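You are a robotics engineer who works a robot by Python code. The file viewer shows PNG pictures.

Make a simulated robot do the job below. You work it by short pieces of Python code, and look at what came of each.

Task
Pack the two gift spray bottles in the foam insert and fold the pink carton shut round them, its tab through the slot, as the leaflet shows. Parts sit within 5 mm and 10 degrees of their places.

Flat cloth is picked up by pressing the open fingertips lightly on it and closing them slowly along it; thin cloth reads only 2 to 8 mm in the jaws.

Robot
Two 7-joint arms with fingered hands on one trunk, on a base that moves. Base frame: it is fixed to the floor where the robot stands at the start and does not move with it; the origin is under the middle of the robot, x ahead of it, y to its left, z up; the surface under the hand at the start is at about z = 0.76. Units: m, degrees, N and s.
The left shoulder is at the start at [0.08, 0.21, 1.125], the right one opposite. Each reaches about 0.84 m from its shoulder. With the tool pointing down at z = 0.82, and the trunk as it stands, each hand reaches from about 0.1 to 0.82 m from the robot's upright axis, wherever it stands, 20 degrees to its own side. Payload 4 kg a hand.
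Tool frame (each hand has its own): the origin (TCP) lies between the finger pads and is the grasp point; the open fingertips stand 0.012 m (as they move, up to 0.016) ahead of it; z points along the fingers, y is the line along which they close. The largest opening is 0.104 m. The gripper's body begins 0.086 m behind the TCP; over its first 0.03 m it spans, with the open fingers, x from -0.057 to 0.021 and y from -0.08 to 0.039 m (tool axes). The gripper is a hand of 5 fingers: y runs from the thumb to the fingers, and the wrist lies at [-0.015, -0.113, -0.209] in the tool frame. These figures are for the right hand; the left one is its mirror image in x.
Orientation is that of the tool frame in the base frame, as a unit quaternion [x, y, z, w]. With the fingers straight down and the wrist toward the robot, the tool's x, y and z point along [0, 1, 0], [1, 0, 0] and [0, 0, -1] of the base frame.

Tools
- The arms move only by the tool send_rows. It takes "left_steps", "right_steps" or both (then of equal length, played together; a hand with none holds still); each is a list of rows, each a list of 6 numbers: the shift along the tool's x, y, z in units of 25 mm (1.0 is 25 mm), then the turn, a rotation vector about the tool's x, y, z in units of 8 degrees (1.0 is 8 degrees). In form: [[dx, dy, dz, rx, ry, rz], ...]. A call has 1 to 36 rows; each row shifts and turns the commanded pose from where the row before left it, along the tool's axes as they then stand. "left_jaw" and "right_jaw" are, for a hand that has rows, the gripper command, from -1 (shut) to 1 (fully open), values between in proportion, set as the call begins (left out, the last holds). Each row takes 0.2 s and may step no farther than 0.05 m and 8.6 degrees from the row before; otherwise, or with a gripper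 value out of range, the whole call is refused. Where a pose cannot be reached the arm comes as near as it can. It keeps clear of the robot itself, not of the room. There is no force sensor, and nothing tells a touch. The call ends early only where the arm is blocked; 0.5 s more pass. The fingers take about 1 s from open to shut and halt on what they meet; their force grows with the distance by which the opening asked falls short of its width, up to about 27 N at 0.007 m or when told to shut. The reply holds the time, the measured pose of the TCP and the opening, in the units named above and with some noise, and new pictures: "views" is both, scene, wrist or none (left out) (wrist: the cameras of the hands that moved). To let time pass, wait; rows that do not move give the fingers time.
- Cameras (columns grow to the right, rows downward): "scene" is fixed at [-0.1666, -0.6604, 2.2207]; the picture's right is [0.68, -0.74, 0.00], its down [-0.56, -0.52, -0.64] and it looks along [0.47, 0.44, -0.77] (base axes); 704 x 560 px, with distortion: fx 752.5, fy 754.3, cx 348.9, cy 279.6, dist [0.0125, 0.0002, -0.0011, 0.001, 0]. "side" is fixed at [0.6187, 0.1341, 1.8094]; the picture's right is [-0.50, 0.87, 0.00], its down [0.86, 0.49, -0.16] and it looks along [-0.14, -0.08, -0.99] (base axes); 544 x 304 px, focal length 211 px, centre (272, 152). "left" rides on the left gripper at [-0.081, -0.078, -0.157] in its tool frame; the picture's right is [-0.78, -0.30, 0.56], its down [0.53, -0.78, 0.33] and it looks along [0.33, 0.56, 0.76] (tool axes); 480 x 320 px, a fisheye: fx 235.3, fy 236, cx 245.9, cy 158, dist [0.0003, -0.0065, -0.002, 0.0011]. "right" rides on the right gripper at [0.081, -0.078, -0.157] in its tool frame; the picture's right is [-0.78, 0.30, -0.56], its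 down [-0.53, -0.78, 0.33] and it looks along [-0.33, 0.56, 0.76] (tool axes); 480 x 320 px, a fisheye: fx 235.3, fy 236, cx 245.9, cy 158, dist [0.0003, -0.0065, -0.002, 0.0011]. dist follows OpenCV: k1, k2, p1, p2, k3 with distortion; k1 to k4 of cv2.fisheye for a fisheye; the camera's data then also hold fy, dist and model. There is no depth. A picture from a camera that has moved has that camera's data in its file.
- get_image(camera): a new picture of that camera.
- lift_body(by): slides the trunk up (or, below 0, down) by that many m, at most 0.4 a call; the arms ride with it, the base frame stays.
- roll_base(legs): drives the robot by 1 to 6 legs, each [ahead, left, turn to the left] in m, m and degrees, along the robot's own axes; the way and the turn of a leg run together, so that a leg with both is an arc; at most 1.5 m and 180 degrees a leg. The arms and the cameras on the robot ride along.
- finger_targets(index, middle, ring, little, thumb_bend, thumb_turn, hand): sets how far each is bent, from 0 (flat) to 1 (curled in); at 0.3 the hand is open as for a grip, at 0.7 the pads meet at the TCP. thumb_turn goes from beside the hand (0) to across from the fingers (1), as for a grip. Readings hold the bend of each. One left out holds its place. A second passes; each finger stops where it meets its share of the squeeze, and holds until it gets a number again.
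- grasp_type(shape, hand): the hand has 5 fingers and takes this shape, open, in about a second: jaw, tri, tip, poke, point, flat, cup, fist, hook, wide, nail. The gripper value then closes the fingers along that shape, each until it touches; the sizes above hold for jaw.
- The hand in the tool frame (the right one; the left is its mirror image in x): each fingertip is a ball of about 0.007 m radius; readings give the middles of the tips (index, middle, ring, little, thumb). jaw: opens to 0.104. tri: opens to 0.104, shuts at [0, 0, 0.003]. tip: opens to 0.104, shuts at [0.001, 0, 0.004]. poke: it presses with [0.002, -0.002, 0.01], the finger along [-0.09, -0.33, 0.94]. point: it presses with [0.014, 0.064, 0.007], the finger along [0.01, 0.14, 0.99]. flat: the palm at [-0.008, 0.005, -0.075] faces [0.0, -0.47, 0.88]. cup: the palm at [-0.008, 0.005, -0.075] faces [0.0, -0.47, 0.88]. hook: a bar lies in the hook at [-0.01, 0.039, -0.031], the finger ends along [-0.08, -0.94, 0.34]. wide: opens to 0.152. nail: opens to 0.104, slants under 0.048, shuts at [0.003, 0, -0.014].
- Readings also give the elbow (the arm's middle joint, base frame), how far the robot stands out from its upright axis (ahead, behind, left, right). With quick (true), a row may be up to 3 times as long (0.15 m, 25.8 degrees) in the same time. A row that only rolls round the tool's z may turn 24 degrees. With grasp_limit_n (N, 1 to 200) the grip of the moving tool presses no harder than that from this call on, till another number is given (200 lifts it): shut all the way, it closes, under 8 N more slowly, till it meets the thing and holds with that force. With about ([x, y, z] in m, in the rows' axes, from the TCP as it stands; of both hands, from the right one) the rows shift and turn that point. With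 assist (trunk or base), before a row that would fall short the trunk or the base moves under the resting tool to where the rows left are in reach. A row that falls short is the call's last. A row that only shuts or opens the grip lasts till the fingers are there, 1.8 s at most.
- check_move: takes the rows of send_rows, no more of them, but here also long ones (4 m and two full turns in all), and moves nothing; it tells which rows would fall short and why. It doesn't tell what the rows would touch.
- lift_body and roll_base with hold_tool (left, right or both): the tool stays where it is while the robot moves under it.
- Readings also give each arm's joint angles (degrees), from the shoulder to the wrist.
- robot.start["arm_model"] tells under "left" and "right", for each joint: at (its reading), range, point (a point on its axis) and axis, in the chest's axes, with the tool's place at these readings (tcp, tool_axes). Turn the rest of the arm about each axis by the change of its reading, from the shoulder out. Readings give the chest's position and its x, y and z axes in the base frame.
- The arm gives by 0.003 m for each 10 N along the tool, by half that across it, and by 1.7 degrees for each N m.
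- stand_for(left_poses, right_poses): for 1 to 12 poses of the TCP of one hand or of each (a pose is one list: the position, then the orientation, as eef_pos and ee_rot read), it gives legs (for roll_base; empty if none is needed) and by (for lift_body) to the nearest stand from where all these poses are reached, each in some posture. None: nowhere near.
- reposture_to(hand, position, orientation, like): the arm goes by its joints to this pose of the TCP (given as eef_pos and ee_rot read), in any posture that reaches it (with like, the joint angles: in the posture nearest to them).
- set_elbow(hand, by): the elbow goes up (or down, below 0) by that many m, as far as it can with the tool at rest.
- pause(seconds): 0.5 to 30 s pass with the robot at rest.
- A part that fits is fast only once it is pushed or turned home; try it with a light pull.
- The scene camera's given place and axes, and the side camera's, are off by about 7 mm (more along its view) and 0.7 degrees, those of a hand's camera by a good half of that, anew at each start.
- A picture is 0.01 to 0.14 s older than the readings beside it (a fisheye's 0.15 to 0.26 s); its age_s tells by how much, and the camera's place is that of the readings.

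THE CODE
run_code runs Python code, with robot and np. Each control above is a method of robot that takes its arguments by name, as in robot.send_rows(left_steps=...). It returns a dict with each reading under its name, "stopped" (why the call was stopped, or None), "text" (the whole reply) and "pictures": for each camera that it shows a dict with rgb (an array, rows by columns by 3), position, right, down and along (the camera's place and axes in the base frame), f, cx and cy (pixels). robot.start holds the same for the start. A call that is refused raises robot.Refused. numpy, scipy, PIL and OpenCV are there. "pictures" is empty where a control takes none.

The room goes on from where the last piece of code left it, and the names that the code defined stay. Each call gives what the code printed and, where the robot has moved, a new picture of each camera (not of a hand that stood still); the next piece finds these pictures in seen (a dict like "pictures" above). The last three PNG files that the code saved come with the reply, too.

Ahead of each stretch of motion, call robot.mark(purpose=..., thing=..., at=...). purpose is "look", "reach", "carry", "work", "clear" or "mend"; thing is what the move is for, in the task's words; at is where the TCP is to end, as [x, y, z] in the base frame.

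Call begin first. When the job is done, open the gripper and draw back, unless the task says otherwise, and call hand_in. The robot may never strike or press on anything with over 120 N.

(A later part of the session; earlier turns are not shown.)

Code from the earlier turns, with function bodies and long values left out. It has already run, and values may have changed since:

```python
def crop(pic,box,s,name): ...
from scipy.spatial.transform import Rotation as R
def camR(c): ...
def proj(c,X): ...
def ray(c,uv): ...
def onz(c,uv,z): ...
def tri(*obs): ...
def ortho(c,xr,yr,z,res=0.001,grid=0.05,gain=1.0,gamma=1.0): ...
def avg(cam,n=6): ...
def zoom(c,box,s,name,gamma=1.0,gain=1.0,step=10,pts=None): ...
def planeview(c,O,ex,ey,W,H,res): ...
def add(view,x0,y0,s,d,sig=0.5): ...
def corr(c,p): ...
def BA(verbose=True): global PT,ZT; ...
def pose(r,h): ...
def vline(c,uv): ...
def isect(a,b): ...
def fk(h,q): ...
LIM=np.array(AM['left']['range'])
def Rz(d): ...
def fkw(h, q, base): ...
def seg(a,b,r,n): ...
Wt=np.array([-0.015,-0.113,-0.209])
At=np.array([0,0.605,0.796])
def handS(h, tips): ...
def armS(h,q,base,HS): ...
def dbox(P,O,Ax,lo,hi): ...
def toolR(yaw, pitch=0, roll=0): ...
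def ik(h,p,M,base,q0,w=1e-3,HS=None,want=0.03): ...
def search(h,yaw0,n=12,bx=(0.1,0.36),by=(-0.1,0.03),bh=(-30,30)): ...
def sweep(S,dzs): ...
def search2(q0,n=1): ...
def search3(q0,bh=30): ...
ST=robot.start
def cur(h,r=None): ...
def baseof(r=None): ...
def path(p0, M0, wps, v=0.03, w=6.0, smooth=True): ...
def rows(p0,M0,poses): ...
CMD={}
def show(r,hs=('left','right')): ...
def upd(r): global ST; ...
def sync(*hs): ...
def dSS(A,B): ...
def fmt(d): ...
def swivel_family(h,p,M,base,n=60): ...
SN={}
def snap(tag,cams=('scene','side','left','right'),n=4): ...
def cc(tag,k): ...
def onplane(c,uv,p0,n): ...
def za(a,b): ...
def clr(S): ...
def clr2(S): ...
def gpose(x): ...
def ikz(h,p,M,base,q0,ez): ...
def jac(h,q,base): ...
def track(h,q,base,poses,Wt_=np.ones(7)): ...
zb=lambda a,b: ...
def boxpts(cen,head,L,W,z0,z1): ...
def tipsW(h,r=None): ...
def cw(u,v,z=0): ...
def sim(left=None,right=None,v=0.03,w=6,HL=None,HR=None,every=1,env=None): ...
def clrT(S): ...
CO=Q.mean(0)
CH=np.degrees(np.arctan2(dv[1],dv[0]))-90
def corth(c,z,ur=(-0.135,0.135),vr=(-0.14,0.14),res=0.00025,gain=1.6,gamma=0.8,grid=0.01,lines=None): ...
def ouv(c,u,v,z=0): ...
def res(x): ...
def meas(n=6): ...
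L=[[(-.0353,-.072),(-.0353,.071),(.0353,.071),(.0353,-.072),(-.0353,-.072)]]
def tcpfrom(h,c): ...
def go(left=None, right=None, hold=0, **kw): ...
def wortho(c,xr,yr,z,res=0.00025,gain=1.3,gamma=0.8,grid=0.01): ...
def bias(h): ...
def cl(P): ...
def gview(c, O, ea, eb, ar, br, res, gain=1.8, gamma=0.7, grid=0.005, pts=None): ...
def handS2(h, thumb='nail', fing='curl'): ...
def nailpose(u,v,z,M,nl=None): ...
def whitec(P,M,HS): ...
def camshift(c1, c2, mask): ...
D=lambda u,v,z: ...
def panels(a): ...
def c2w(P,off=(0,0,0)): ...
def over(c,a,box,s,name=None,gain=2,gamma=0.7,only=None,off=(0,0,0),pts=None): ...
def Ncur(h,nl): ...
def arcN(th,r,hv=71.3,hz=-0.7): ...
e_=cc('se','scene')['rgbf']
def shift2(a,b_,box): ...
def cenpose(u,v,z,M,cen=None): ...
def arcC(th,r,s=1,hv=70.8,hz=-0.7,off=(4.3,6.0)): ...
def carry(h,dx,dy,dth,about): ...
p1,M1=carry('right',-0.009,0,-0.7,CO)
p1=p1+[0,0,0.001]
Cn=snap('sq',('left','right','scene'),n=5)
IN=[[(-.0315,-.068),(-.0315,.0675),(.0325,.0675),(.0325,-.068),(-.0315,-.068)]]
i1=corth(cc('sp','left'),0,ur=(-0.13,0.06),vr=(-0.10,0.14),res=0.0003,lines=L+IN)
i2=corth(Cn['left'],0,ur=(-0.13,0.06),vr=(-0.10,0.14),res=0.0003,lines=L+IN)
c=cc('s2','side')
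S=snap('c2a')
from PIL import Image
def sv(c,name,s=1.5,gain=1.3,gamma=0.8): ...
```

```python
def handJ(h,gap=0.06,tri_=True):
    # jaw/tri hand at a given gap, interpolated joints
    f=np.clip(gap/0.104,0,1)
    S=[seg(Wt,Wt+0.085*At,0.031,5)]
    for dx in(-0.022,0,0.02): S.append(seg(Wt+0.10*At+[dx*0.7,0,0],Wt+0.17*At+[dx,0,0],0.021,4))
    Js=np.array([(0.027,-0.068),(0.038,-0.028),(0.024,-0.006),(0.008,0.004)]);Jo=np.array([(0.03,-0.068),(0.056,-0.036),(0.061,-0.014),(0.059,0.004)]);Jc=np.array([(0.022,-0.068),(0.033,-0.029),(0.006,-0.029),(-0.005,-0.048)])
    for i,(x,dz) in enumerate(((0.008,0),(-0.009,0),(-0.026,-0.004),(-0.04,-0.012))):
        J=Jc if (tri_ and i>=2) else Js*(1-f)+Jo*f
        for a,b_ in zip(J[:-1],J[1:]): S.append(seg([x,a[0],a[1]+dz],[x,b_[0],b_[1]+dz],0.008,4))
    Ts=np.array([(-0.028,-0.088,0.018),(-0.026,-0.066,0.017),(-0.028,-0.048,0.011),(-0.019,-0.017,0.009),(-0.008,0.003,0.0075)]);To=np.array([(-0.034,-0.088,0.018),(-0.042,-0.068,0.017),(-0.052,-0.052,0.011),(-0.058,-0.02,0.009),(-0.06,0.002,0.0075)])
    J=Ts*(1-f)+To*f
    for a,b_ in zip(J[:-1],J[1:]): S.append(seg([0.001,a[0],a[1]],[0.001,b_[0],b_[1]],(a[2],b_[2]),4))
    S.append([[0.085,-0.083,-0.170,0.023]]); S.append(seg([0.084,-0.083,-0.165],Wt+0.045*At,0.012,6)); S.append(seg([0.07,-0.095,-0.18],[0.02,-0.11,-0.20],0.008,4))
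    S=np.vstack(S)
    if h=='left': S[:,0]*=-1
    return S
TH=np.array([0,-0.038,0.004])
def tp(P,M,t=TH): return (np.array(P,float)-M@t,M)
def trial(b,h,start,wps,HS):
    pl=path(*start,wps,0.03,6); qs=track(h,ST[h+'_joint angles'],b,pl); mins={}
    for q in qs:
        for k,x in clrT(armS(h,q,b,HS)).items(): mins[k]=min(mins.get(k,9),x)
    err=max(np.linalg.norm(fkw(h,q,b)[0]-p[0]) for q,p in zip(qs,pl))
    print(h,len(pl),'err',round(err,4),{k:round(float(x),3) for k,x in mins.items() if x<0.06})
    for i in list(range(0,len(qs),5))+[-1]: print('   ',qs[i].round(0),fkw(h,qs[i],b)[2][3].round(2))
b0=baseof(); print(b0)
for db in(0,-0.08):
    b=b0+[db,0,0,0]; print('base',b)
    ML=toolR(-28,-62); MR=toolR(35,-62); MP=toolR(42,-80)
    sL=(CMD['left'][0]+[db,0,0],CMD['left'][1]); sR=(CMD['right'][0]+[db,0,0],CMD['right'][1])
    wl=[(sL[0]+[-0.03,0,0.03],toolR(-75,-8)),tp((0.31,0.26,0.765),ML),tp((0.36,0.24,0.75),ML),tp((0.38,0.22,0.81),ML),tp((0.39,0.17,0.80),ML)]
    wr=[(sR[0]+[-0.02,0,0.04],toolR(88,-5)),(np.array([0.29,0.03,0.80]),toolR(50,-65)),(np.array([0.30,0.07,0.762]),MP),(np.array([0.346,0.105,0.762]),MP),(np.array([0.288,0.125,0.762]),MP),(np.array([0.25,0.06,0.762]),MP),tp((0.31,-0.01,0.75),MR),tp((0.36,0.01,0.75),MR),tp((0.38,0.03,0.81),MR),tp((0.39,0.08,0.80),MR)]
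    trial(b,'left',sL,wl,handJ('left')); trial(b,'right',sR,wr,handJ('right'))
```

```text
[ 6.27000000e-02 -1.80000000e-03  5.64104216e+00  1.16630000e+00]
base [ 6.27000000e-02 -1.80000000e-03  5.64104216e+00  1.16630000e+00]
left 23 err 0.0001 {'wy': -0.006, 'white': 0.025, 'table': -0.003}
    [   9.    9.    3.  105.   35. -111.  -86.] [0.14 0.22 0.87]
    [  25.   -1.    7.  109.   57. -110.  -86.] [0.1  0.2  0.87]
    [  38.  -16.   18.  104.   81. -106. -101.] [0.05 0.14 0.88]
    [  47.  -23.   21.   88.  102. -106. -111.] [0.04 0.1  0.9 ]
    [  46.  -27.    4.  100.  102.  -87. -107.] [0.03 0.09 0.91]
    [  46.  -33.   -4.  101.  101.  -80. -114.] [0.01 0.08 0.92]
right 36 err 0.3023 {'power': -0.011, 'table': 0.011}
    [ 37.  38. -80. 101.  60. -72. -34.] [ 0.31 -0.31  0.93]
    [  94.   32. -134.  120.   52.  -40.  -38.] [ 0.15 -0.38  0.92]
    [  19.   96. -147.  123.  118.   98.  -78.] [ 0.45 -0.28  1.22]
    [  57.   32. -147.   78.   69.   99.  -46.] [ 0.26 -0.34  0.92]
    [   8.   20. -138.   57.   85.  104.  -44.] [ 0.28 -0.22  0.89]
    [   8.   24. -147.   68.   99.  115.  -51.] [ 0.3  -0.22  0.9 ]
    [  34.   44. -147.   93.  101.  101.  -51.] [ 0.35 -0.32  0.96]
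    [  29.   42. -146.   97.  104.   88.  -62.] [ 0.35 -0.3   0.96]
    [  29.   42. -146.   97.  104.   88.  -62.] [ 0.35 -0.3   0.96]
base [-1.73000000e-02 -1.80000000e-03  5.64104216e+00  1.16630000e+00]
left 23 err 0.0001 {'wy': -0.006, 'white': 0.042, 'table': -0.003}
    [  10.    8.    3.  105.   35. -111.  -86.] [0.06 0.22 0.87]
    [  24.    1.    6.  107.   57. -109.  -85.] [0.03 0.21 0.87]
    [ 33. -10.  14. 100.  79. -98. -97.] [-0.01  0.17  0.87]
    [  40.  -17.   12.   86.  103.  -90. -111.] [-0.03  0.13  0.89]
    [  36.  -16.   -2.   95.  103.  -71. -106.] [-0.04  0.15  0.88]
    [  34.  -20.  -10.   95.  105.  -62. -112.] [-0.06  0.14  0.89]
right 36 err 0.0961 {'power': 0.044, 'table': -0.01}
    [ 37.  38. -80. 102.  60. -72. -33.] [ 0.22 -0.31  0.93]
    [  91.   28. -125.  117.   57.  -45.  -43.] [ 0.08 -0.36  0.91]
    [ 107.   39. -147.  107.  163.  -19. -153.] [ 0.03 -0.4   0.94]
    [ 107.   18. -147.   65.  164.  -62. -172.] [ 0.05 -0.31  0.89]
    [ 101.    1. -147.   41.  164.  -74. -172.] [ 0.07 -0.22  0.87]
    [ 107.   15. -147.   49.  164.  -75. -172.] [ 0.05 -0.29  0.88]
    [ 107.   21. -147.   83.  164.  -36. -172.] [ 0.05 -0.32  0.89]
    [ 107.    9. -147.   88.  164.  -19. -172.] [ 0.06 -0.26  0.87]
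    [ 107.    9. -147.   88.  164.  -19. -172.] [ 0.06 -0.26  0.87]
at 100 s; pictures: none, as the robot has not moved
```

```python
rng=np.random.default_rng(0)
def sols(h,p,M,b,HS,N=40):
    out=[]
    for _ in range(N):
        q0=rng.uniform(LIM[:,0]*0.8,LIM[:,1]*0.8); q,e,ea=ik(h,p,M,b,q0,w=1e-4)
        if e<1e-3 and ea<0.5:
            el=fkw(h,q,b)[2][3]; mg=np.minimum(q-LIM[:,0],LIM[:,1]-q).min(); c=clrT(armS(h,q,b,HS))
            out.append((el,q,mg,c))
    out.sort(key=lambda o:(o[1][5]>0,o[0][1]))
    return out
for db in(-0.06,):
    b=b0+[db,0,0,0]
    for h,P in(('right',tp((0.36,0.01,0.75),MR)),('right',(np.array([0.30,0.115,0.762]),MP)),('left',tp((0.36,0.235,0.75),ML))):
        print(h,P[0].round(3),'wrist',(P[0]+P[1]@(Wt*([-1,1,1] if h=='left' else 1))).round(3))
        last=None
        for el,q,mg,c in sols(h,*P,b,handJ(h)):
            if el[2]<1.1 and (last is None or np.abs(q-last).max()>12): print('  ',el.round(2),q.round(0),round(mg),{k:round(float(x),3) for k,x in c.items() if x<0.03}); last=q
print(robot.start['arm_model']['right'])
```

```text
right [0.372 0.018 0.785] wrist [ 0.186 -0.13   0.784]
   [ 0.08 -0.38  0.92] [ -78.  -32.   16.   89. -129.  -49.  145.] 27 {'power': 0.025, 'table': 0.004}
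   [ 0.04 -0.36  0.92] [ -64.  -30.   11.   89. -142.  -44.  153.] 19 {'power': 0.025, 'table': 0.004}
   [-0.08 -0.17  0.93] [  19.  -33.  -19.   89.  133.  -48. -150.] 22 {'power': 0.025, 'table': 0.004}
   [-0.06 -0.08  0.95] [  45.  -39.  -23.   89.  109.  -62. -140.] 27 {'power': 0.025, 'table': 0.004}
   [-0.03 -0.02  0.97] [  63.  -45.  -23.   89.   95.  -75. -137.] 21 {'power': 0.025, 'table': 0.004}
   [0.1  0.05 1.01] [  97.  -54.  -17.   89.   67. -102. -141.] 10 {'power': 0.025, 'table': 0.004}
   [ 0.05 -0.36  0.92] [-69. -30.  13.  89.  43.  46. -30.] 36 {'power': 0.025, 'table': 0.004}
   [ 0.02 -0.35  0.91] [-57. -29.   8.  89.  31.  42. -23.] 37 {'power': 0.025, 'table': 0.004}
   [-0.01 -0.32  0.91] [-39. -28.   2.  89.  13.  39. -11.] 38 {'power': 0.025, 'table': 0.004}
   [-0.07 -0.22  0.92] [ -0. -30. -13.  89. -29.  41.  18.] 36 {'power': 0.025, 'table': 0.004}
   [-0.08 -0.18  0.92] [ 17. -33. -18.  89. -45.  47.  29.] 33 {'power': 0.025, 'table': 0.004}
   [-0.06 -0.08  0.95] [ 46. -40. -23.  89. -71.  63.  41.] 26 {'power': 0.025, 'table': 0.004}
right [0.3   0.115 0.762] wrist [ 0.142 -0.047  0.687]
   [ 0.09 -0.28  0.88] [ -76.  -10.    4.   58. -147.  -77.  155.] 17 {}
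   [ 0.05 -0.26  0.88] [ -43.  -11.  -17.   58. -160.  -74.  160.] 4 {}
   [ 0.2  -0.26  0.89] [  30.   20. -139.   58. -110.  -92.  142.] 8 {}
   [ 0.24 -0.23  0.9 ] [  11.   26. -139.   58.  -93. -101.  141.] 8 {}
   [-0.04 -0.13  0.91] [  37.  -28.  -39.   58.  138.  -79. -171.] 1 {}
   [-0.04 -0.09  0.93] [  50.  -34.  -35.   58.  122.  -86. -166.] 6 {}
   [ 0.15 -0.28  0.88] [  55.   14. -147.   58.   53.   84.  -33.] 0 {}
   [ 0.08 -0.27  0.87] [-72. -10.   2.  58.  31.  76. -25.] 35 {}
   [ 0.17 -0.27  0.88] [  45.   16. -143.   58.   59.   86.  -35.] 4 {}
   [ 0.08 -0.27  0.87] [-66. -10.  -2.  58.  29.  76. -24.] 39 {}
   [ 0.06 -0.27  0.88] [-50. -11. -13.  58.  23.  74. -21.] 41 {}
   [ 0.05 -0.26  0.88] [-38. -11. -20.  58.  18.  74. -19.] 41 {}
   [ 0.02 -0.24  0.88] [-12. -14. -34.  58.   4.  72. -12.] 43 {}
   [-0.   -0.22  0.88] [  2. -17. -39.  58.  -5.  72.  -7.] 43 {}
   [-0.02 -0.19  0.89] [ 18. -22. -41.  58. -20.  74.  -0.] 41 {}
   [-0.04 -0.15  0.91] [ 33. -27. -40.  58. -37.  78.   7.] 37 {}
   [-0.03 -0.07  0.93] [ 55. -35. -33.  58. -64.  89.  16.] 26 {}
   [-0.01 -0.03  0.95] [ 66. -39. -27.  58. -78.  96.  19.] 19 {}
left [0.373 0.228 0.785] wrist [0.17  0.353 0.784]
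   [0.12 0.08 0.9 ] [ -67.   26.  145.   83.   74. -108. -116.] 2 {'table': 0.004}
   [0.16 0.08 0.91] [ -55.   30.  142.   83.   65. -115. -118.] 0 {'table': 0.004}
   [0.05 0.1  0.89] [  82.  -19.  -22.   83.   90.  -95. -114.] 20 {'table': 0.004}
   [0.02 0.11 0.89] [  69.  -18.  -14.   83.   95.  -91. -114.] 24 {'table': 0.004}
   [-0.    0.13  0.89] [  50.  -17.   -2.   83.  101.  -85. -115.] 30 {'table': 0.004}
   [-0.02  0.15  0.89] [  33.  -17.    8.   83.  107.  -80. -116.] 35 {'table': 0.004}
   [-0.07  0.22  0.9 ] [ -12.  -23.   32.   83.  127.  -66. -124.] 37 {'table': 0.004}
   [-0.09  0.25  0.91] [ -25.  -27.   37.   83.  137.  -61. -129.] 27 {'table': 0.004}
   [-0.05  0.42  0.97] [ -69.  -47.   35.   83. -164.  -53. -166.] 0 {'wy': -0.043, 'table': 0.004}
   [-0.04  0.43  0.98] [ 107.   49. -146.   83. -158.  -54. -170.] 0 {'wy': -0.055, 'table': 0.004}
   [0.04 0.48 1.03] [ -94.  -59.   24.   83. -126.  -67.  172.] 0 {'wy': -0.095, 'table': 0.004}
   [0.16 0.08 0.91] [ -55.   30.  142.   83. -115.  115.   62.] 0 {'table': 0.004}
   [0.02 0.11 0.89] [ 67. -18. -13.  83. -85.  90.  66.] 25 {'table': 0.004}
   [-0.07  0.2   0.89] [ -5. -21.  29.  83. -57.  69.  58.] 45 {'table': 0.004}
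   [-0.08  0.24  0.9 ] [-19. -25.  35.  83. -48.  63.  54.] 41 {'table': 0.004}
   [-0.09  0.3   0.92] [-39. -32.  39.  83. -28.  56.  43.] 34 {'table': 0.004}
   [-0.08  0.36  0.95] [-55. -40.  38.  83.  -6.  52.  29.] 26 {'wy': 0.007, 'table': 0.004}
   [-0.04  0.43  0.98] [ 107.   49. -146.   83.   22.   54.   10.] 0 {'wy': -0.055, 'table': 0.004}
   [-0.03  0.45  0.99] [-78. -51.  32.  83.  30.  56.   5.] 15 {'wy': -0.069, 'table': 0.004}
{'at': [39.41, 62.21, -36.26, 110.37, 41.43, -115.45, 26.33], 'range': [[-107.0, 107.0], [-66.0, 124.0], [-147.0, 147.0], [2.0, 147.0], [-164.0, 164.0], [-115.0, 115.0], [-172.0, 172.0]], 'point': [[0.0765, -0.2098, 0.0704], [0.0767, -0.2098, 0.0004], [0.1384, -0.2603, -0.0414], [0.2689, -0.3827, -0.1532], [0.2883, -0.3352, -0.0696], [0.3666, -0.2536, 0.1002], [0.409, -0.2536, 0.0445]], 'axis': [[0.0029, -0.0002, -1.0], [-0.6348, -0.7727, -0.0017], [0.6849, -0.5617, -0.4641], [-0.3004, -0.798, 0.5225], [0.3838, 0.4004, 0.8321], [0.3526, -0.8964, 0.2687], [0.6057, -0.0003, -0.7957]], 'slides': [False, False, False, False, False, False, False], 'tcp': [0.4811, -0.2386, -0.1085], 'tool_axes': [[0.0004, 1.0, 0.0], [1.0, -0.0004, 0.0048], [0.0048, 0.0, -1.0]]}
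at 100 s; pictures: none, as the robot has not moved
```

```python
b=b0+[-0.063*np.cos(np.radians(5.6)),-0.063*np.sin(np.radians(5.6)),0,0]
def lidclr(S,co=None,ch=None):
    co=CO if co is None else co; ch=CH if ch is None else ch
    return (dbox(S[:,:3],np.array([co[0],co[1],ZT]),Rz(ch).T,(-0.119,-0.072,-0.002),(0.035,0.072,0.0))-S[:,3]).min()
def botclr(S,co=None,ch=None):
    co=CO if co is None else co; ch=CH if ch is None else ch
    return (dbox(S[:,:3],np.array([co[0],co[1],ZT]),Rz(ch).T,(-0.032,-0.068,0),(0.032,0.068,0.026))-S[:,3]).min()
pR,MRc=CMD['right']; 
q_l=track('right',ST['right_joint angles'],b0,path(pR,MRc,[(pR+[0,0,0.04],MRc)]))[-1]; print(q_l.round(0))
for tgt,Mt,like in(((0.275,0.045,0.79),toolR(42,-75),[-20,-20,-20,70,5,60,-10]),((0.275,0.045,0.79),toolR(42,-75),[-50,-20,0,70,25,60,-20])):
    qt,e,ea=ik('right',np.array(tgt),Mt,b,np.array(like,float)); print('qt',qt.round(0),e,fkw('right',qt,b)[2][3].round(2))
    for s in np.linspace(0,1,11):
        q=q_l*(1-s)+qt*s; S_=armS('right',q,b,handJ('right',0.04)); c=clrT(S_)
        print(round(s,1),fkw('right',q,b)[0].round(3),{k:round(float(x),3) for k,x in c.items() if x<0.06},'lid',lidclr(S_).round(3),'bot',botclr(S_).round(3))
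```

```text
[ 32.  43. -76.  99.  64. -75. -33.]
qt [-27. -30. -14.  78.  -0.  64.  -7.] 5.381879038664803e-07 [-0.04 -0.3   0.92]
0.0 [0.377 0.051 0.833] {'power': 0.055, 'table': 0.058} lid 0.058 bot 0.044
0.1 [0.399 0.119 0.849] {} lid 0.07 bot 0.047
0.2 [0.42  0.167 0.865] {} lid 0.08 bot 0.054
0.3 [0.437 0.193 0.874] {} lid 0.085 bot 0.059
0.4 [0.447 0.202 0.873] {} lid 0.082 bot 0.056
0.5 [0.448 0.195 0.862] {} lid 0.069 bot 0.044
0.6 [0.437 0.177 0.845] {'table': 0.051} lid 0.051 bot 0.025
0.7 [0.413 0.152 0.825] {'table': 0.03} lid 0.03 bot 0.008
0.8 [0.377 0.12  0.808] {'table': 0.012} lid 0.012 bot 0.038
0.9 [0.33  0.084 0.796] {'table': 0.04} lid 0.001 bot 0.068
1.0 [0.275 0.045 0.79 ] {} lid 0.054 bot 0.125
qt [-53. -28.  -7.  78.  22.  66. -21.] 3.40546784352589e-07 [ 0.02 -0.35  0.91]
0.0 [0.377 0.051 0.833] {'power': 0.055, 'table': 0.058} lid 0.058 bot 0.044
0.1 [0.383 0.136 0.856] {} lid 0.076 bot 0.059
0.2 [0.385 0.197 0.879] {} lid 0.093 bot 0.072
0.3 [0.386 0.237 0.893] {} lid 0.11 bot 0.092
0.4 [0.384 0.255 0.894] {} lid 0.117 bot 0.102
0.5 [0.378 0.255 0.881] {} lid 0.104 bot 0.095
0.6 [0.366 0.238 0.857] {} lid 0.076 bot 0.081
0.7 [0.348 0.205 0.83 ] {'table': 0.048} lid 0.04 bot 0.07
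0.8 [0.325 0.16  0.807] {'table': 0.051} lid 0.013 bot 0.068
0.9 [0.3   0.105 0.792] {} lid 0.028 bot 0.092
1.0 [0.275 0.045 0.79 ] {} lid 0.054 bot 0.125
at 100 s; pictures: none, as the robot has not moved
```

```python
HR=handJ('right',0.04)
dB=np.r_[(b-b0)[:2],0]
res_=[]
for hd in(40,55,70):
  for pit in(0,-15,-30):
    for dy in(0,-0.04,-0.08):
      for dz in(0.06,0.09):
        MA=toolR(hd,pit); pA=pR+[0,dy,dz]
        pl=path(pR,MRc,[(pR+[0,0,0.03],MRc),(pA,MA)]); qa=track('right',ST['right_joint angles'],b0,pl)[-1]
        for q1 in(-30,-10,10):
            qt,e,ea=ik('right',np.array((0.275,0.045,0.80)),toolR(42,-75),b,np.array([q1,-30,-15,78,-q1*0.8-20,64,-7.]))
            P=[];mc=9
            for s in np.linspace(0,1,9):
                q=qa*(1-s)+qt*s; S_=armS('right',q,b,HR); P.append(fkw('right',q,b)[0]); mc=min(mc,min(clrT(S_).values()),lidclr(S_),botclr(S_))
            P=np.array(P); L=np.linalg.norm(np.diff(P,axis=0),axis=1).sum()
            res_.append((round(L+abs(dy)+dz,3),round(mc,3),hd,pit,dy,dz,qa.round(0),qt.round(0),P[:,1].max().round(3)))
res_.sort(key=lambda r:r[0])
for r_ in [r for r in res_ if r[1]>0.015][:12]: print(r_)
print(); 
for r_ in res_[:4]: print(r_)
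```

```text
(np.float64(0.421), np.float64(0.018), 40, 0, 0, 0.06, array([ 27.,  30., -77., 115.,  16., -86.,  28.]), array([-15., -33., -16.,  81., -12.,  63.,   0.]), np.float64(0.176))
(np.float64(0.423), np.float64(0.026), 55, -15, 0, 0.06, array([ 65.,  14., -99., 119.,  23., -64.,  -8.]), array([-15., -33., -16.,  81., -12.,  63.,   0.]), np.float64(0.132))
(np.float64(0.426), np.float64(0.026), 40, -15, 0, 0.09, array([ 48.,  13., -90., 124.,   2., -73.,  14.]), array([-15., -33., -16.,  81., -12.,  63.,   0.]), np.float64(0.15))
(np.float64(0.43), np.float64(0.017), 40, 0, 0, 0.06, array([ 27.,  30., -77., 115.,  16., -86.,  28.]), array([ -0., -36., -18.,  81., -26.,  66.,  10.]), np.float64(0.142))
(np.float64(0.431), np.float64(0.028), 55, -15, 0, 0.06, array([ 65.,  14., -99., 119.,  23., -64.,  -8.]), array([-30., -31., -13.,  81.,   2.,  62.,  -9.]), np.float64(0.166))
(np.float64(0.432), np.float64(0.032), 40, -15, 0, 0.06, array([  67.,   13., -110.,  121.,    0.,  -66.,   15.]), array([-15., -33., -16.,  81., -12.,  63.,   0.]), np.float64(0.162))
(np.float64(0.432), np.float64(0.025), 40, -15, 0, 0.09, array([ 48.,  13., -90., 124.,   2., -73.,  14.]), array([ -0., -36., -18.,  81., -26.,  66.,  10.]), np.float64(0.113))
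(np.float64(0.436), np.float64(0.032), 40, -15, 0, 0.06, array([  67.,   13., -110.,  121.,    0.,  -66.,   15.]), array([ -0., -36., -18.,  81., -26.,  66.,  10.]), np.float64(0.125))
(np.float64(0.437), np.float64(0.02), 70, -15, 0, 0.06, array([ 55.,  22., -86., 114.,  45., -65., -24.]), array([-30., -31., -13.,  81.,   2.,  62.,  -9.]), np.float64(0.157))
(np.float64(0.44), np.float64(0.021), 70, -15, 0, 0.06, array([ 55.,  22., -86., 114.,  45., -65., -24.]), array([-15., -33., -16.,  81., -12.,  63.,   0.]), np.float64(0.123))
(np.float64(0.446), np.float64(0.028), 55, -15, 0, 0.06, array([ 65.,  14., -99., 119.,  23., -64.,  -8.]), array([ -0., -36., -18.,  81., -26.,  66.,  10.]), np.float64(0.096))
(np.float64(0.448), np.float64(0.026), 40, 0, 0, 0.06, array([ 27.,  30., -77., 115.,  16., -86.,  28.]), array([-30., -31., -13.,  81.,   2.,  62.,  -9.]), np.float64(0.212))

(np.float64(0.421), np.float64(0.018), 40, 0, 0, 0.06, array([ 27.,  30., -77., 115.,  16., -86.,  28.]), array([-15., -33., -16.,  81., -12.,  63.,   0.]), np.float64(0.176))
(np.float64(0.423), np.float64(0.026), 55, -15, 0, 0.06, array([ 65.,  14., -99., 119.,  23., -64.,  -8.]), array([-15., -33., -16.,  81., -12.,  63.,   0.]), np.float64(0.132))
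(np.float64(0.426), np.float64(0.026), 40, -15, 0, 0.09, array([ 48.,  13., -90., 124.,   2., -73.,  14.]), array([-15., -33., -16.,  81., -12.,  63.,   0.]), np.float64(0.15))
(np.float64(0.43), np.float64(0.017), 40, 0, 0, 0.06, array([ 27.,  30., -77., 115.,  16., -86.,  28.]), array([ -0., -36., -18.,  81., -26.,  66.,  10.]), np.float64(0.142))
at 100 s; pictures: none, as the robot has not moved
```

```python
HL=handS2('left','nail','curl'); HR=handJ('right',0.005)
wr=[(pR+[0,0,0.025],MRc),(pR+[0,0,0.062],toolR(57,-14))]
sim(right=wr,HL=HL,HR=HR)
robot.mark(purpose='clear',thing='gift spray bottles',at=list(map(float,wr[-1][0])))
r=go(right=wr,v=0.025)
```

```text
left q [   8.    9.    1.  104.   31. -108.  -87.] err 0.0 elbow [0.146 0.221 0.867] {'white': 0.018, 'table': 0.028}
right q [ 59.  16. -93. 118.  26. -66.  -9.] err 0.0 elbow [ 0.195 -0.282  0.879] {'power': 0.058, 'table': 0.043}
8 rows; between arms 0.065 at end 0.082
right 8 rows; err mm [ 0.4 -0.7  2.1] deg [ 0.2 -0.1 -0.2]
t 101.7 stopped None base [ 6.200e-02 -1.000e-03  5.641e+00  1.167e+00]
right [0.4397, 0.0568, 0.8569] [0.284, 0.951, 0.119, 0.035] gap 0.0035 q [61.0, 15.7, -94.6, 119.4, 25.5, -66.2, -8.9] elbow [0.1925, -0.2811, 0.8774]
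at 102 s; pictures: scene, right, side
```

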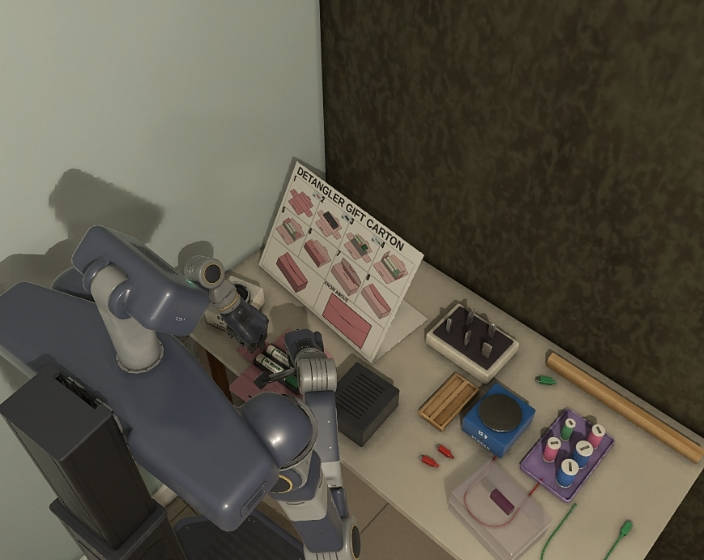

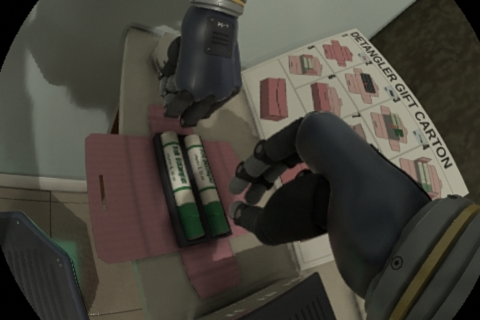

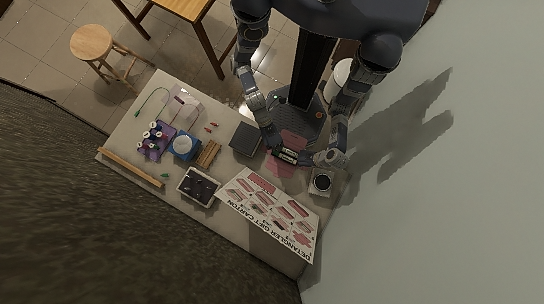

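```python
for s in(0,0.3,0.6,1):
    bb=b0+(b-b0)*s
    SL=armS('left',ST['left_joint angles'],bb,HL); print({k:round(float(x),3) for k,x in clrT(SL).items() if x<0.06},botclr(SL).round(3),lidclr(SL).round(3))
robot.mark(purpose='reach',thing='pink carton',at=[0.346,0.105,0.762])
r=upd(robot.roll_base(legs=[[-0.063,0,0]])); show(r); sync('left','right')
```

```text
{'white': 0.019, 'table': 0.029} 0.008 0.034
{'white': 0.037, 'table': 0.029} 0.01 0.034
{'white': 0.046, 'table': 0.029} 0.014 0.034
{'table': 0.032} 0.024 0.034
t 103.2 stopped None base [ 1.000e-03 -8.000e-03  5.641e+00  1.169e+00]
left [0.362, 0.2038, 0.779] [0.994, 0.069, 0.049, -0.073] gap 0.017 q [8.0, 8.6, 1.3, 104.5, 31.1, -108.3, -87.7] elbow [0.0803, 0.2175, 0.8668]
right [0.3758, 0.0505, 0.8564] [0.282, 0.951, 0.117, 0.036] gap 0.0035 q [60.8, 15.8, -94.5, 119.4, 25.3, -66.4, -8.9] elbow [0.1312, -0.2889, 0.8792]
at 103 s; pictures: scene, right, left, side
```

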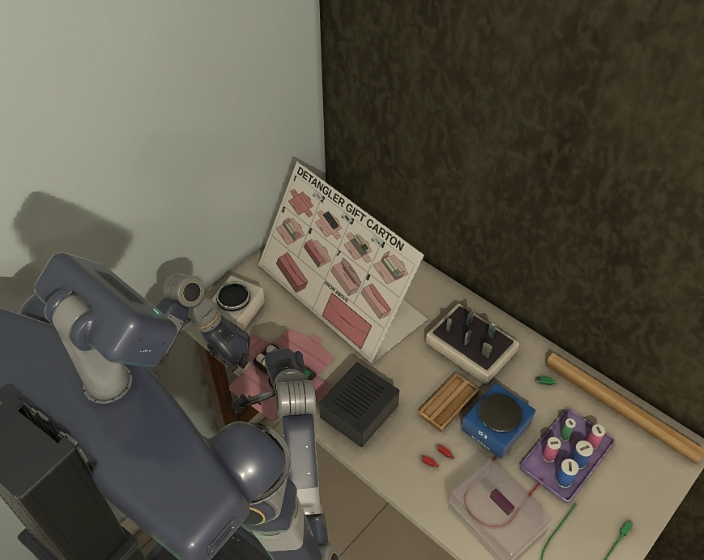

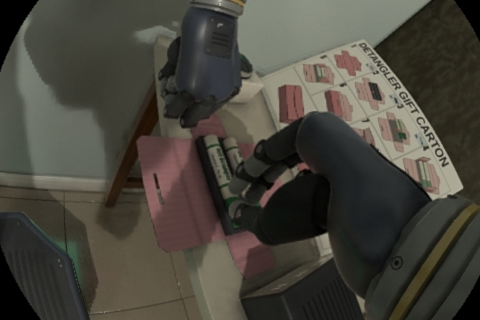

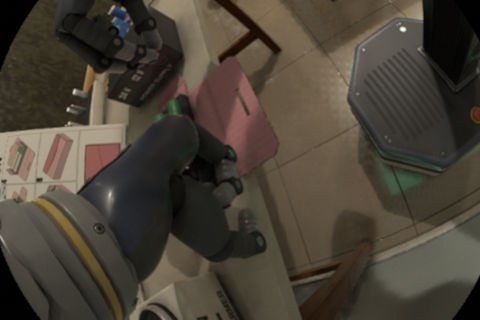

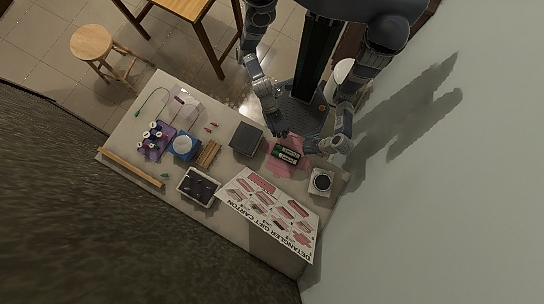

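```python
b=baseof(); pL,MLc=CMD['left']
ML=toolR(-22,-62); MR=toolR(35,-62); MP=toolR(42,-84)
wl=[(np.array([0.35,0.205,0.79]),toolR(-48,-14)),(np.array([0.335,0.222,0.79]),toolR(-27,-40)),tp((0.318,0.25,0.752),ML)]
def env2(S):
    d=clrT(S); d['lid']=lidclr(S); d['bot']=botclr(S); return d
qs=sim(left=wl,HL=HL,HR=HR,env=env2)
for q in qs['left'][::3]: print(q.round(0),fkw('left',q,b)[2][3].round(2))
go(left=wl,check=True)
SLo=armS('left',qs['left'][-1],b,handJ('left',0.104,False)); print({k:round(float(x),3) for k,x in env2(SLo).items() if x<0.08})
# right: joint way
qa=np.array(ST['right_joint angles'])
for tgt in((0.275,0.045,0.80),(0.27,0.03,0.80)):
  for q1 in(-20,-10,0):
    qt,e,ea=ik('right',np.array(tgt),toolR(42,-75),b,np.array([q1,-30,-15,78,-q1*0.8-20,64,-7.]))
    P=[];mc=9;dm=9
    for s in np.linspace(0,1,21):
        q=qa*(1-s)+qt*s; S_=armS('right',q,b,HR); P.append(fkw('right',q,b)[0]); mc=min(mc,min(env2(S_).values())); dm=min(dm,dSS(S_,armS('left',qs['left'][-1],b,HL)))
    P=np.array(P); print(tgt,qt.round(0),fkw('right',qt,b)[2][3].round(2),'clr',round(mc,3),'arms',round(dm,3),'ymax',P[:,1].max().round(3),'xmax',P[:,0].max().round(3))
```

```text
left q [  34.  -23.   14.   86.  110.  -83. -118.] err 0.0 elbow [-0.043  0.12   0.9  ] {'wy': 0.044, 'white': 0.055, 'table': 0.032, 'lid': 0.036, 'bot': 0.024}
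right q [ 61.  16. -95. 119.  26. -66.  -9.] err 0.0 elbow [ 0.13  -0.289  0.881] {'power': 0.08, 'bot': 0.065}
17 rows; between arms 0.09 at end 0.166
[   9.    7.    3.  105.   34. -106.  -86.] [0.07 0.21 0.87]
[  12.    1.    7.  108.   42. -100.  -78.] [0.05 0.2  0.87]
[ 16.  -7.  10. 110.  51. -91. -72.] [0.01 0.19 0.87]
[ 21. -18.  13. 111.  66. -78. -82.] [-0.04  0.15  0.89]
[ 28. -26.  13. 106.  85. -71. -96.] [-0.07  0.12  0.91]
[  33.  -25.   14.   92.  104.  -79. -114.] [-0.05  0.12  0.9 ]
17 rows every row is in reach
left fingertips at the last pose, as now bent (base frame): [[0.287, 0.257, 0.797], [0.294, 0.268, 0.807], [0.292, 0.286, 0.807], [0.29, 0.299, 0.81], [0.308, 0.251, 0.775]]
{'wy': 0.044, 'white': 0.061, 'table': 0.056, 'lid': 0.077, 'bot': 0.078}
(0.275, 0.045, 0.8) [-22. -32. -15.  80.  -5.  63.  -4.] [-0.05 -0.3   0.92] clr 0.037 arms 0.113 ymax 0.149 xmax 0.443
(0.275, 0.045, 0.8) [-15. -33. -16.  80. -12.  63.   0.] [-0.07 -0.28  0.93] clr 0.036 arms 0.126 ymax 0.131 xmax 0.459
(0.275, 0.045, 0.8) [ -7. -34. -17.  80. -19.  64.   5.] [-0.08 -0.26  0.93] clr 0.035 arms 0.132 ymax 0.113 xmax 0.475
(0.27, 0.03, 0.8) [-24. -34. -12.  81.  -5.  64.  -3.] [-0.06 -0.3   0.93] clr 0.038 arms 0.12 ymax 0.146 xmax 0.444
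(0.27, 0.03, 0.8) [-16. -35. -13.  81. -12.  65.   2.] [-0.07 -0.28  0.93] clr 0.037 arms 0.127 ymax 0.128 xmax 0.46
(0.27, 0.03, 0.8) [ -9. -36. -14.  81. -19.  66.   6.] [-0.09 -0.26  0.94] clr 0.036 arms 0.135 ymax 0.11 xmax 0.476
at 103 s; pictures: scene, side
```

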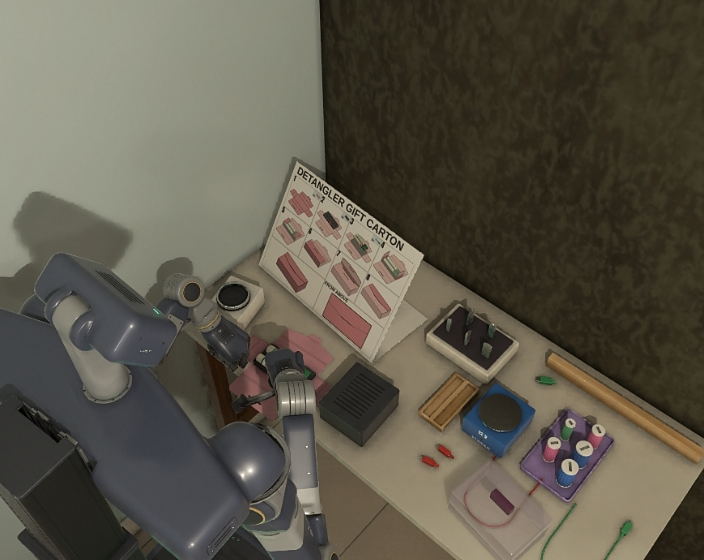

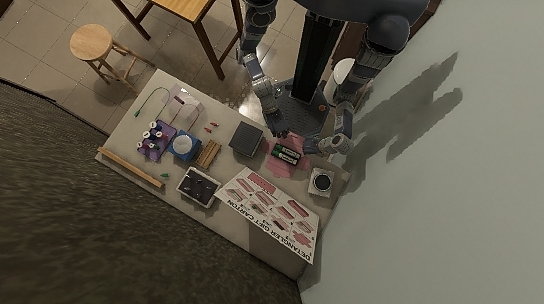

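```python
robot.mark(purpose='reach',thing='left end wall of the pink carton',at=list(map(float,wl[-1][0])))
r=go(left=wl,w=7.5)
r=upd(robot.grasp_type(shape='tri',hand='left')); show(r,('left',)); print(r['left_fingertips'])
```

```text
left 15 rows; err mm [ 0.  -1.9  1.8] deg [-0.1  0.   0.1]
t 107.7 stopped None base [-0.    -0.007  5.641  1.166]
left [0.3313, 0.2427, 0.7892] [0.71, 0.48, 0.288, 0.427] gap 0.0169 q [23.6, -24.9, 18.8, 87.2, 115.0, -78.3, -119.4] elbow [-0.0633, 0.1321, 0.9039]
t 108.6 stopped None base [-0.    -0.007  5.641  1.166]
left [0.3313, 0.2425, 0.789] [0.71, 0.481, 0.288, 0.426] gap 0.0941 q [23.6, -24.9, 18.8, 87.2, 115.0, -78.3, -119.5] elbow [-0.0633, 0.1321, 0.9039]
[[-0.0088, 0.0564, 0.0042], [0.0094, 0.0533, 0.0032], [0.0251, -0.0084, -0.0556], [0.0357, -0.008, -0.0621], [-0.0013, -0.0588, 0.0024]]
at 109 s; pictures: scene, left, side
```

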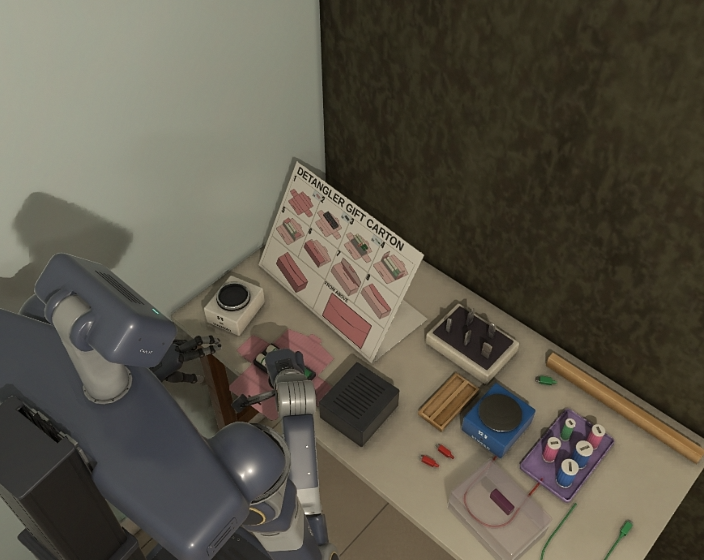

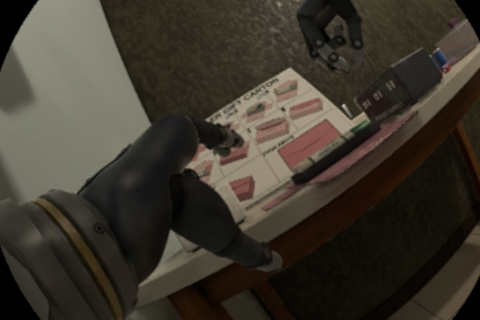

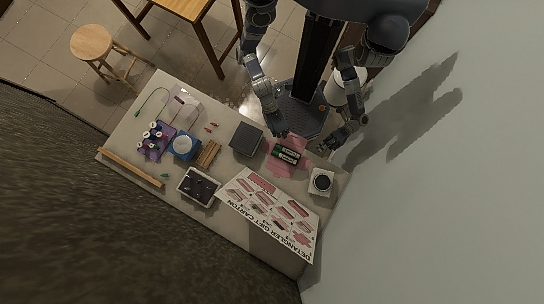

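```python
b=baseof()
robot.mark(purpose='reach',thing='slot lid of the pink carton',at=[0.346,0.105,0.762])
try:
    r=upd(robot.reposture_to(hand='right',position=[0.275,0.045,0.80],orientation=list(map(float,R.from_matrix(toolR(42,-75)).as_quat())),like=[-18,-33,-16,80,-9,63,-2])); show(r); sync('right')
    r=upd(robot.grasp_type(shape='jaw',hand='right')); print(r['right_fingertips'])
except robot.Refused as e: print('refused',e)
```

```text
refused it found no way there; nothing moved
at 109 s; pictures: scene, side
```

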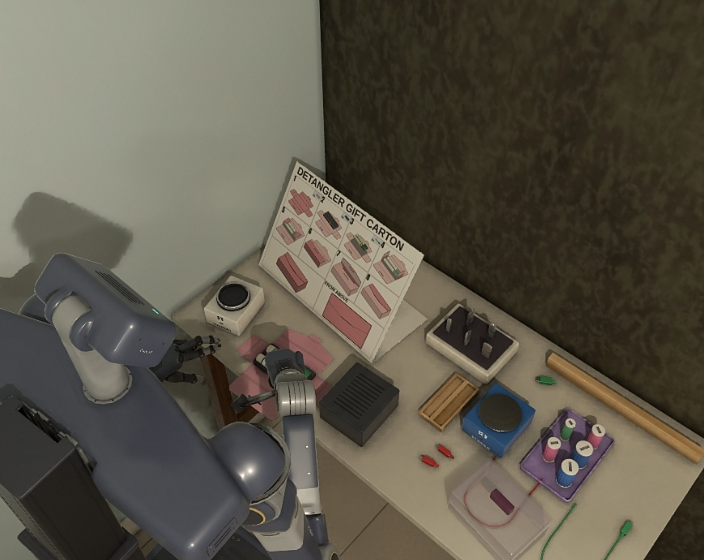

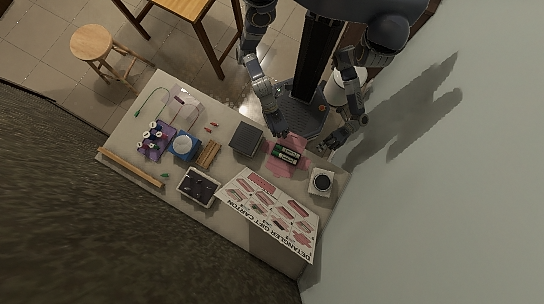

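```python
qa=np.array(ST['right_joint angles']); pR,MRc=CMD['right']
print(qa,fkw('right',qa,b)[2][[1,3,5]].round(3))
# self-motion at the present pose
def selfm(h,q,b,step,n):
    p,M,_=jac(h,q,b); out=[]; prev=None
    for i in range(n):
        _,_,J=jac(h,q,b); nv=np.linalg.svd(J)[2][-1]
        if prev is None: nv=nv*np.sign(nv[0])*np.sign(step)
        elif nv@prev<0: nv=-nv
        prev=nv; q=track(h,q+nv*abs(step),b,[(p,M)])[0]; out.append(q)
    return out
sm=selfm('right',qa,b,-12,14)
for q in sm: print(q.round(0),fkw('right',q,b)[2][3].round(3))
def tr(q0,wps,pr=True):
    pl=path(pR,MRc,wps,0.03,7.5); qs=track('right',q0,b,pl); err=max(np.linalg.norm(fkw('right',q,b)[0]-p[0]) for q,p in zip(qs,pl))
    dq=np.abs(np.diff(np.vstack([q0,qs]),axis=0)).max(); mc=min(min(env2(armS('right',q,b,HR)).values()) for q in qs)
    if pr:
        for q in qs: print('   ',q.round(0),fkw('right',q,b)[2][3].round(2))
    return qs[-1].round(0),round(err,4),round(dq),round(mc,3)
E=(np.array([0.275,0.045,0.80]),toolR(42,-75))
for q0 in(qa,sm[3],sm[6],sm[9]):
    print('q0',q0.round(0))
    for hd in(30,42,55):
        for pm in((0.40,0.04,0.85),(0.36,0.04,0.84),(0.44,0.04,0.86)):
            print('  ',hd,pm,tr(q0,[(np.array(pm),toolR(hd,-45)),E],False))
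```

```text
[ 60.4  15.8 -94.1 119.4  25.4 -66.5  -8.9] [[ 0.097 -0.209  1.166]
 [ 0.129 -0.288  0.878]
 [ 0.298 -0.092  1.032]]
[ 58.  24. -97. 119.  27. -63.  -1.] [ 0.156 -0.318  0.892]
[ 56.  31. -99. 119.  27. -60.   7.] [ 0.183 -0.343  0.911]
[  54.   39. -102.  119.   28.  -56.   15.] [ 0.21  -0.363  0.935]
[  51.   46. -104.  119.   27.  -53.   23.] [ 0.237 -0.378  0.961]
[  49.   53. -107.  119.   26.  -49.   31.] [ 0.262 -0.388  0.99 ]
[  46.   60. -109.  119.   25.  -46.   40.] [ 0.285 -0.393  1.021]
[  43.   66. -112.  119.   22.  -44.   48.] [ 0.305 -0.392  1.051]
[  41.   72. -115.  119.   19.  -41.   57.] [ 0.322 -0.388  1.081]
[  38.   77. -118.  119.   16.  -39.   66.] [ 0.337 -0.38   1.11 ]
[  35.   83. -121.  119.   12.  -38.   76.] [ 0.349 -0.369  1.138]
[  32.   87. -124.  119.    8.  -37.   85.] [ 0.359 -0.356  1.164]
[  29.   92. -127.  119.    4.  -36.   94.] [ 0.366 -0.34   1.189]
[  25.   96. -130.  119.    0.  -36.  103.] [ 0.371 -0.322  1.212]
[  21.  100. -134.  119.   -4.  -36.  112.] [ 0.374 -0.302  1.233]
q0 [ 60.  16. -94. 119.  25. -66.  -9.]
   30 (0.4, 0.04, 0.85) (array([  31.,   37., -147.,   81.,  -93., -104.,  131.]), np.float64(0.0954), 44, np.float64(0.046))
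   30 (0.36, 0.04, 0.84) (array([  45.,   35., -147.,   82., -102.,  -96.,  132.]), np.float64(0.1199), 34, np.float64(0.055))
   30 (0.44, 0.04, 0.86) (array([  45.,   35., -147.,   82., -103.,  -96.,  132.]), np.float64(0.1205), 35, np.float64(0.037))
   42 (0.4, 0.04, 0.85) (array([  46.,   35., -147.,   82., -103.,  -95.,  133.]), np.float64(0.1231), 61, np.float64(0.043))
   42 (0.36, 0.04, 0.84) (array([  41.,   35., -147.,   82., -100.,  -98.,  132.]), np.float64(0.1128), 50, np.float64(0.057))
   42 (0.44, 0.04, 0.86) (array([ 107.,   24., -147.,   79.,  164.,  -55., -172.]), np.float64(0.0789), 197, np.float64(0.013))
   55 (0.4, 0.04, 0.85) (array([  62.,   34., -147.,   84.,   67.,   88.,  -45.]), np.float64(0.1608), 27, np.float64(0.031))
   55 (0.36, 0.04, 0.84) (array([  68.,   35., -147.,   85.,   63.,   86.,  -44.]), np.float64(0.1781), 61, np.float64(0.027))
   55 (0.44, 0.04, 0.86) (array([  65.,   34., -147.,   84.,   65.,   86.,  -45.]), np.float64(0.1689), 31, np.float64(0.027))
q0 [  51.   46. -104.  119.   27.  -53.   23.]
   30 (0.4, 0.04, 0.85) (array([  35.,   36., -147.,   82.,  -96., -101.,  131.]), np.float64(0.1017), 45, np.float64(0.046))
   30 (0.36, 0.04, 0.84) (array([  45.,   35., -147.,   82., -102.,  -96.,  132.]), np.float64(0.1199), 28, np.float64(0.055))
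   30 (0.44, 0.04, 0.86) (array([  45.,   35., -147.,   82., -102.,  -96.,  132.]), np.float64(0.1195), 29, np.float64(0.037))
   42 (0.4, 0.04, 0.85) (array([  55.,   33., -147.,   91., -110.,  -76.,  113.]), np.float64(0.1873), 49, np.float64(0.043))
   42 (0.36, 0.04, 0.84) (array([  47.,   35., -147.,   82., -104.,  -95.,  133.]), np.float64(0.1234), 46, np.float64(0.053))
   42 (0.44, 0.04, 0.86) (array([  51.,   34., -147.,   82., -106.,  -93.,  133.]), np.float64(0.1323), 98, np.float64(0.034))
   55 (0.4, 0.04, 0.85) (array([  71.,   35., -147.,   85.,   62.,   84.,  -44.]), np.float64(0.1871), 65, np.float64(0.029))
   55 (0.36, 0.04, 0.84) (array([  69.,   35., -147.,   85.,   62.,   85.,  -44.]), np.float64(0.1833), 84, np.float64(0.028))
   55 (0.44, 0.04, 0.86) (array([  70.,   35., -147.,   85.,   62.,   84.,  -44.]), np.float64(0.1843), 31, np.float64(0.027))
q0 [  43.   66. -112.  119.   22.  -44.   48.]
   30 (0.4, 0.04, 0.85) (array([  52.,   34., -147.,   83., -107.,  -92.,  133.]), np.float64(0.1361), 45, np.float64(0.046))
   30 (0.36, 0.04, 0.84) (array([  41.,   35., -147.,   82., -100.,  -98.,  132.]), np.float64(0.1134), 22, np.float64(0.058))
   30 (0.44, 0.04, 0.86) (array([  33.,   36., -147.,   82.,  -95., -102.,  131.]), np.float64(0.0994), 33, np.float64(0.037))
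   42 (0.4, 0.04, 0.85) (array([  46.,   35., -147.,   82., -103.,  -95.,  132.]), np.float64(0.1219), 45, np.float64(0.043))
   42 (0.36, 0.04, 0.84) (array([  42.,   35., -147.,   82., -100.,  -98.,  132.]), np.float64(0.1138), 46, np.float64(0.057))
   42 (0.44, 0.04, 0.86) (array([  43.,   35., -147.,   82., -102.,  -97.,  132.]), np.float64(0.1174), 239, np.float64(0.017))
   55 (0.4, 0.04, 0.85) (array([  75.,   35., -147.,   86.,   59.,   83.,  -43.]), np.float64(0.1996), 79, np.float64(0.021))
   55 (0.36, 0.04, 0.84) (array([  63.,   34., -147.,   84.,   66.,   87.,  -45.]), np.float64(0.164), 98, np.float64(0.03))
   55 (0.44, 0.04, 0.86) (array([  54.,   34., -147.,   84.,   72.,   90.,  -48.]), np.float64(0.1362), 43, np.float64(0.029))
q0 [  35.   83. -121.  119.   12.  -38.   76.]
   30 (0.4, 0.04, 0.85) (array([  56.,   34., -147.,   83., -109.,  -91.,  134.]), np.float64(0.1449), 16, np.float64(0.043))
   30 (0.36, 0.04, 0.84) (array([  48.,   35., -147.,   82., -105.,  -94.,  133.]), np.float64(0.1276), 22, np.float64(0.052))
   30 (0.44, 0.04, 0.86) (array([  57.,   34., -147.,   83., -110.,  -90.,  134.]), np.float64(0.1476), 13, np.float64(0.037))
   42 (0.4, 0.04, 0.85) (array([  59.,   34., -147.,   83., -111.,  -89.,  134.]), np.float64(0.1529), 30, np.float64(0.029))
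   42 (0.36, 0.04, 0.84) (array([  65.,   35., -147.,   84., -115.,  -87.,  135.]), np.float64(0.172), 33, np.float64(0.028))
   42 (0.44, 0.04, 0.86) (array([  67.,   35., -147.,   85., -116.,  -86.,  136.]), np.float64(0.1767), 43, np.float64(0.027))
   55 (0.4, 0.04, 0.85) (array([  68.,   35., -147.,   85.,   63.,   85.,  -44.]), np.float64(0.1779), 93, np.float64(0.026))
   55 (0.36, 0.04, 0.84) (array([  62.,   34., -147.,   84., -113.,  -88.,  135.]), np.float64(0.1612), 47, np.float64(0.031))
   55 (0.44, 0.04, 0.86) (array([  59.,   34., -147.,   83.,   69.,   89.,  -46.]), np.float64(0.1511), 58, np.float64(0.028))
at 109 s; pictures: none, as the robot has not moved
```

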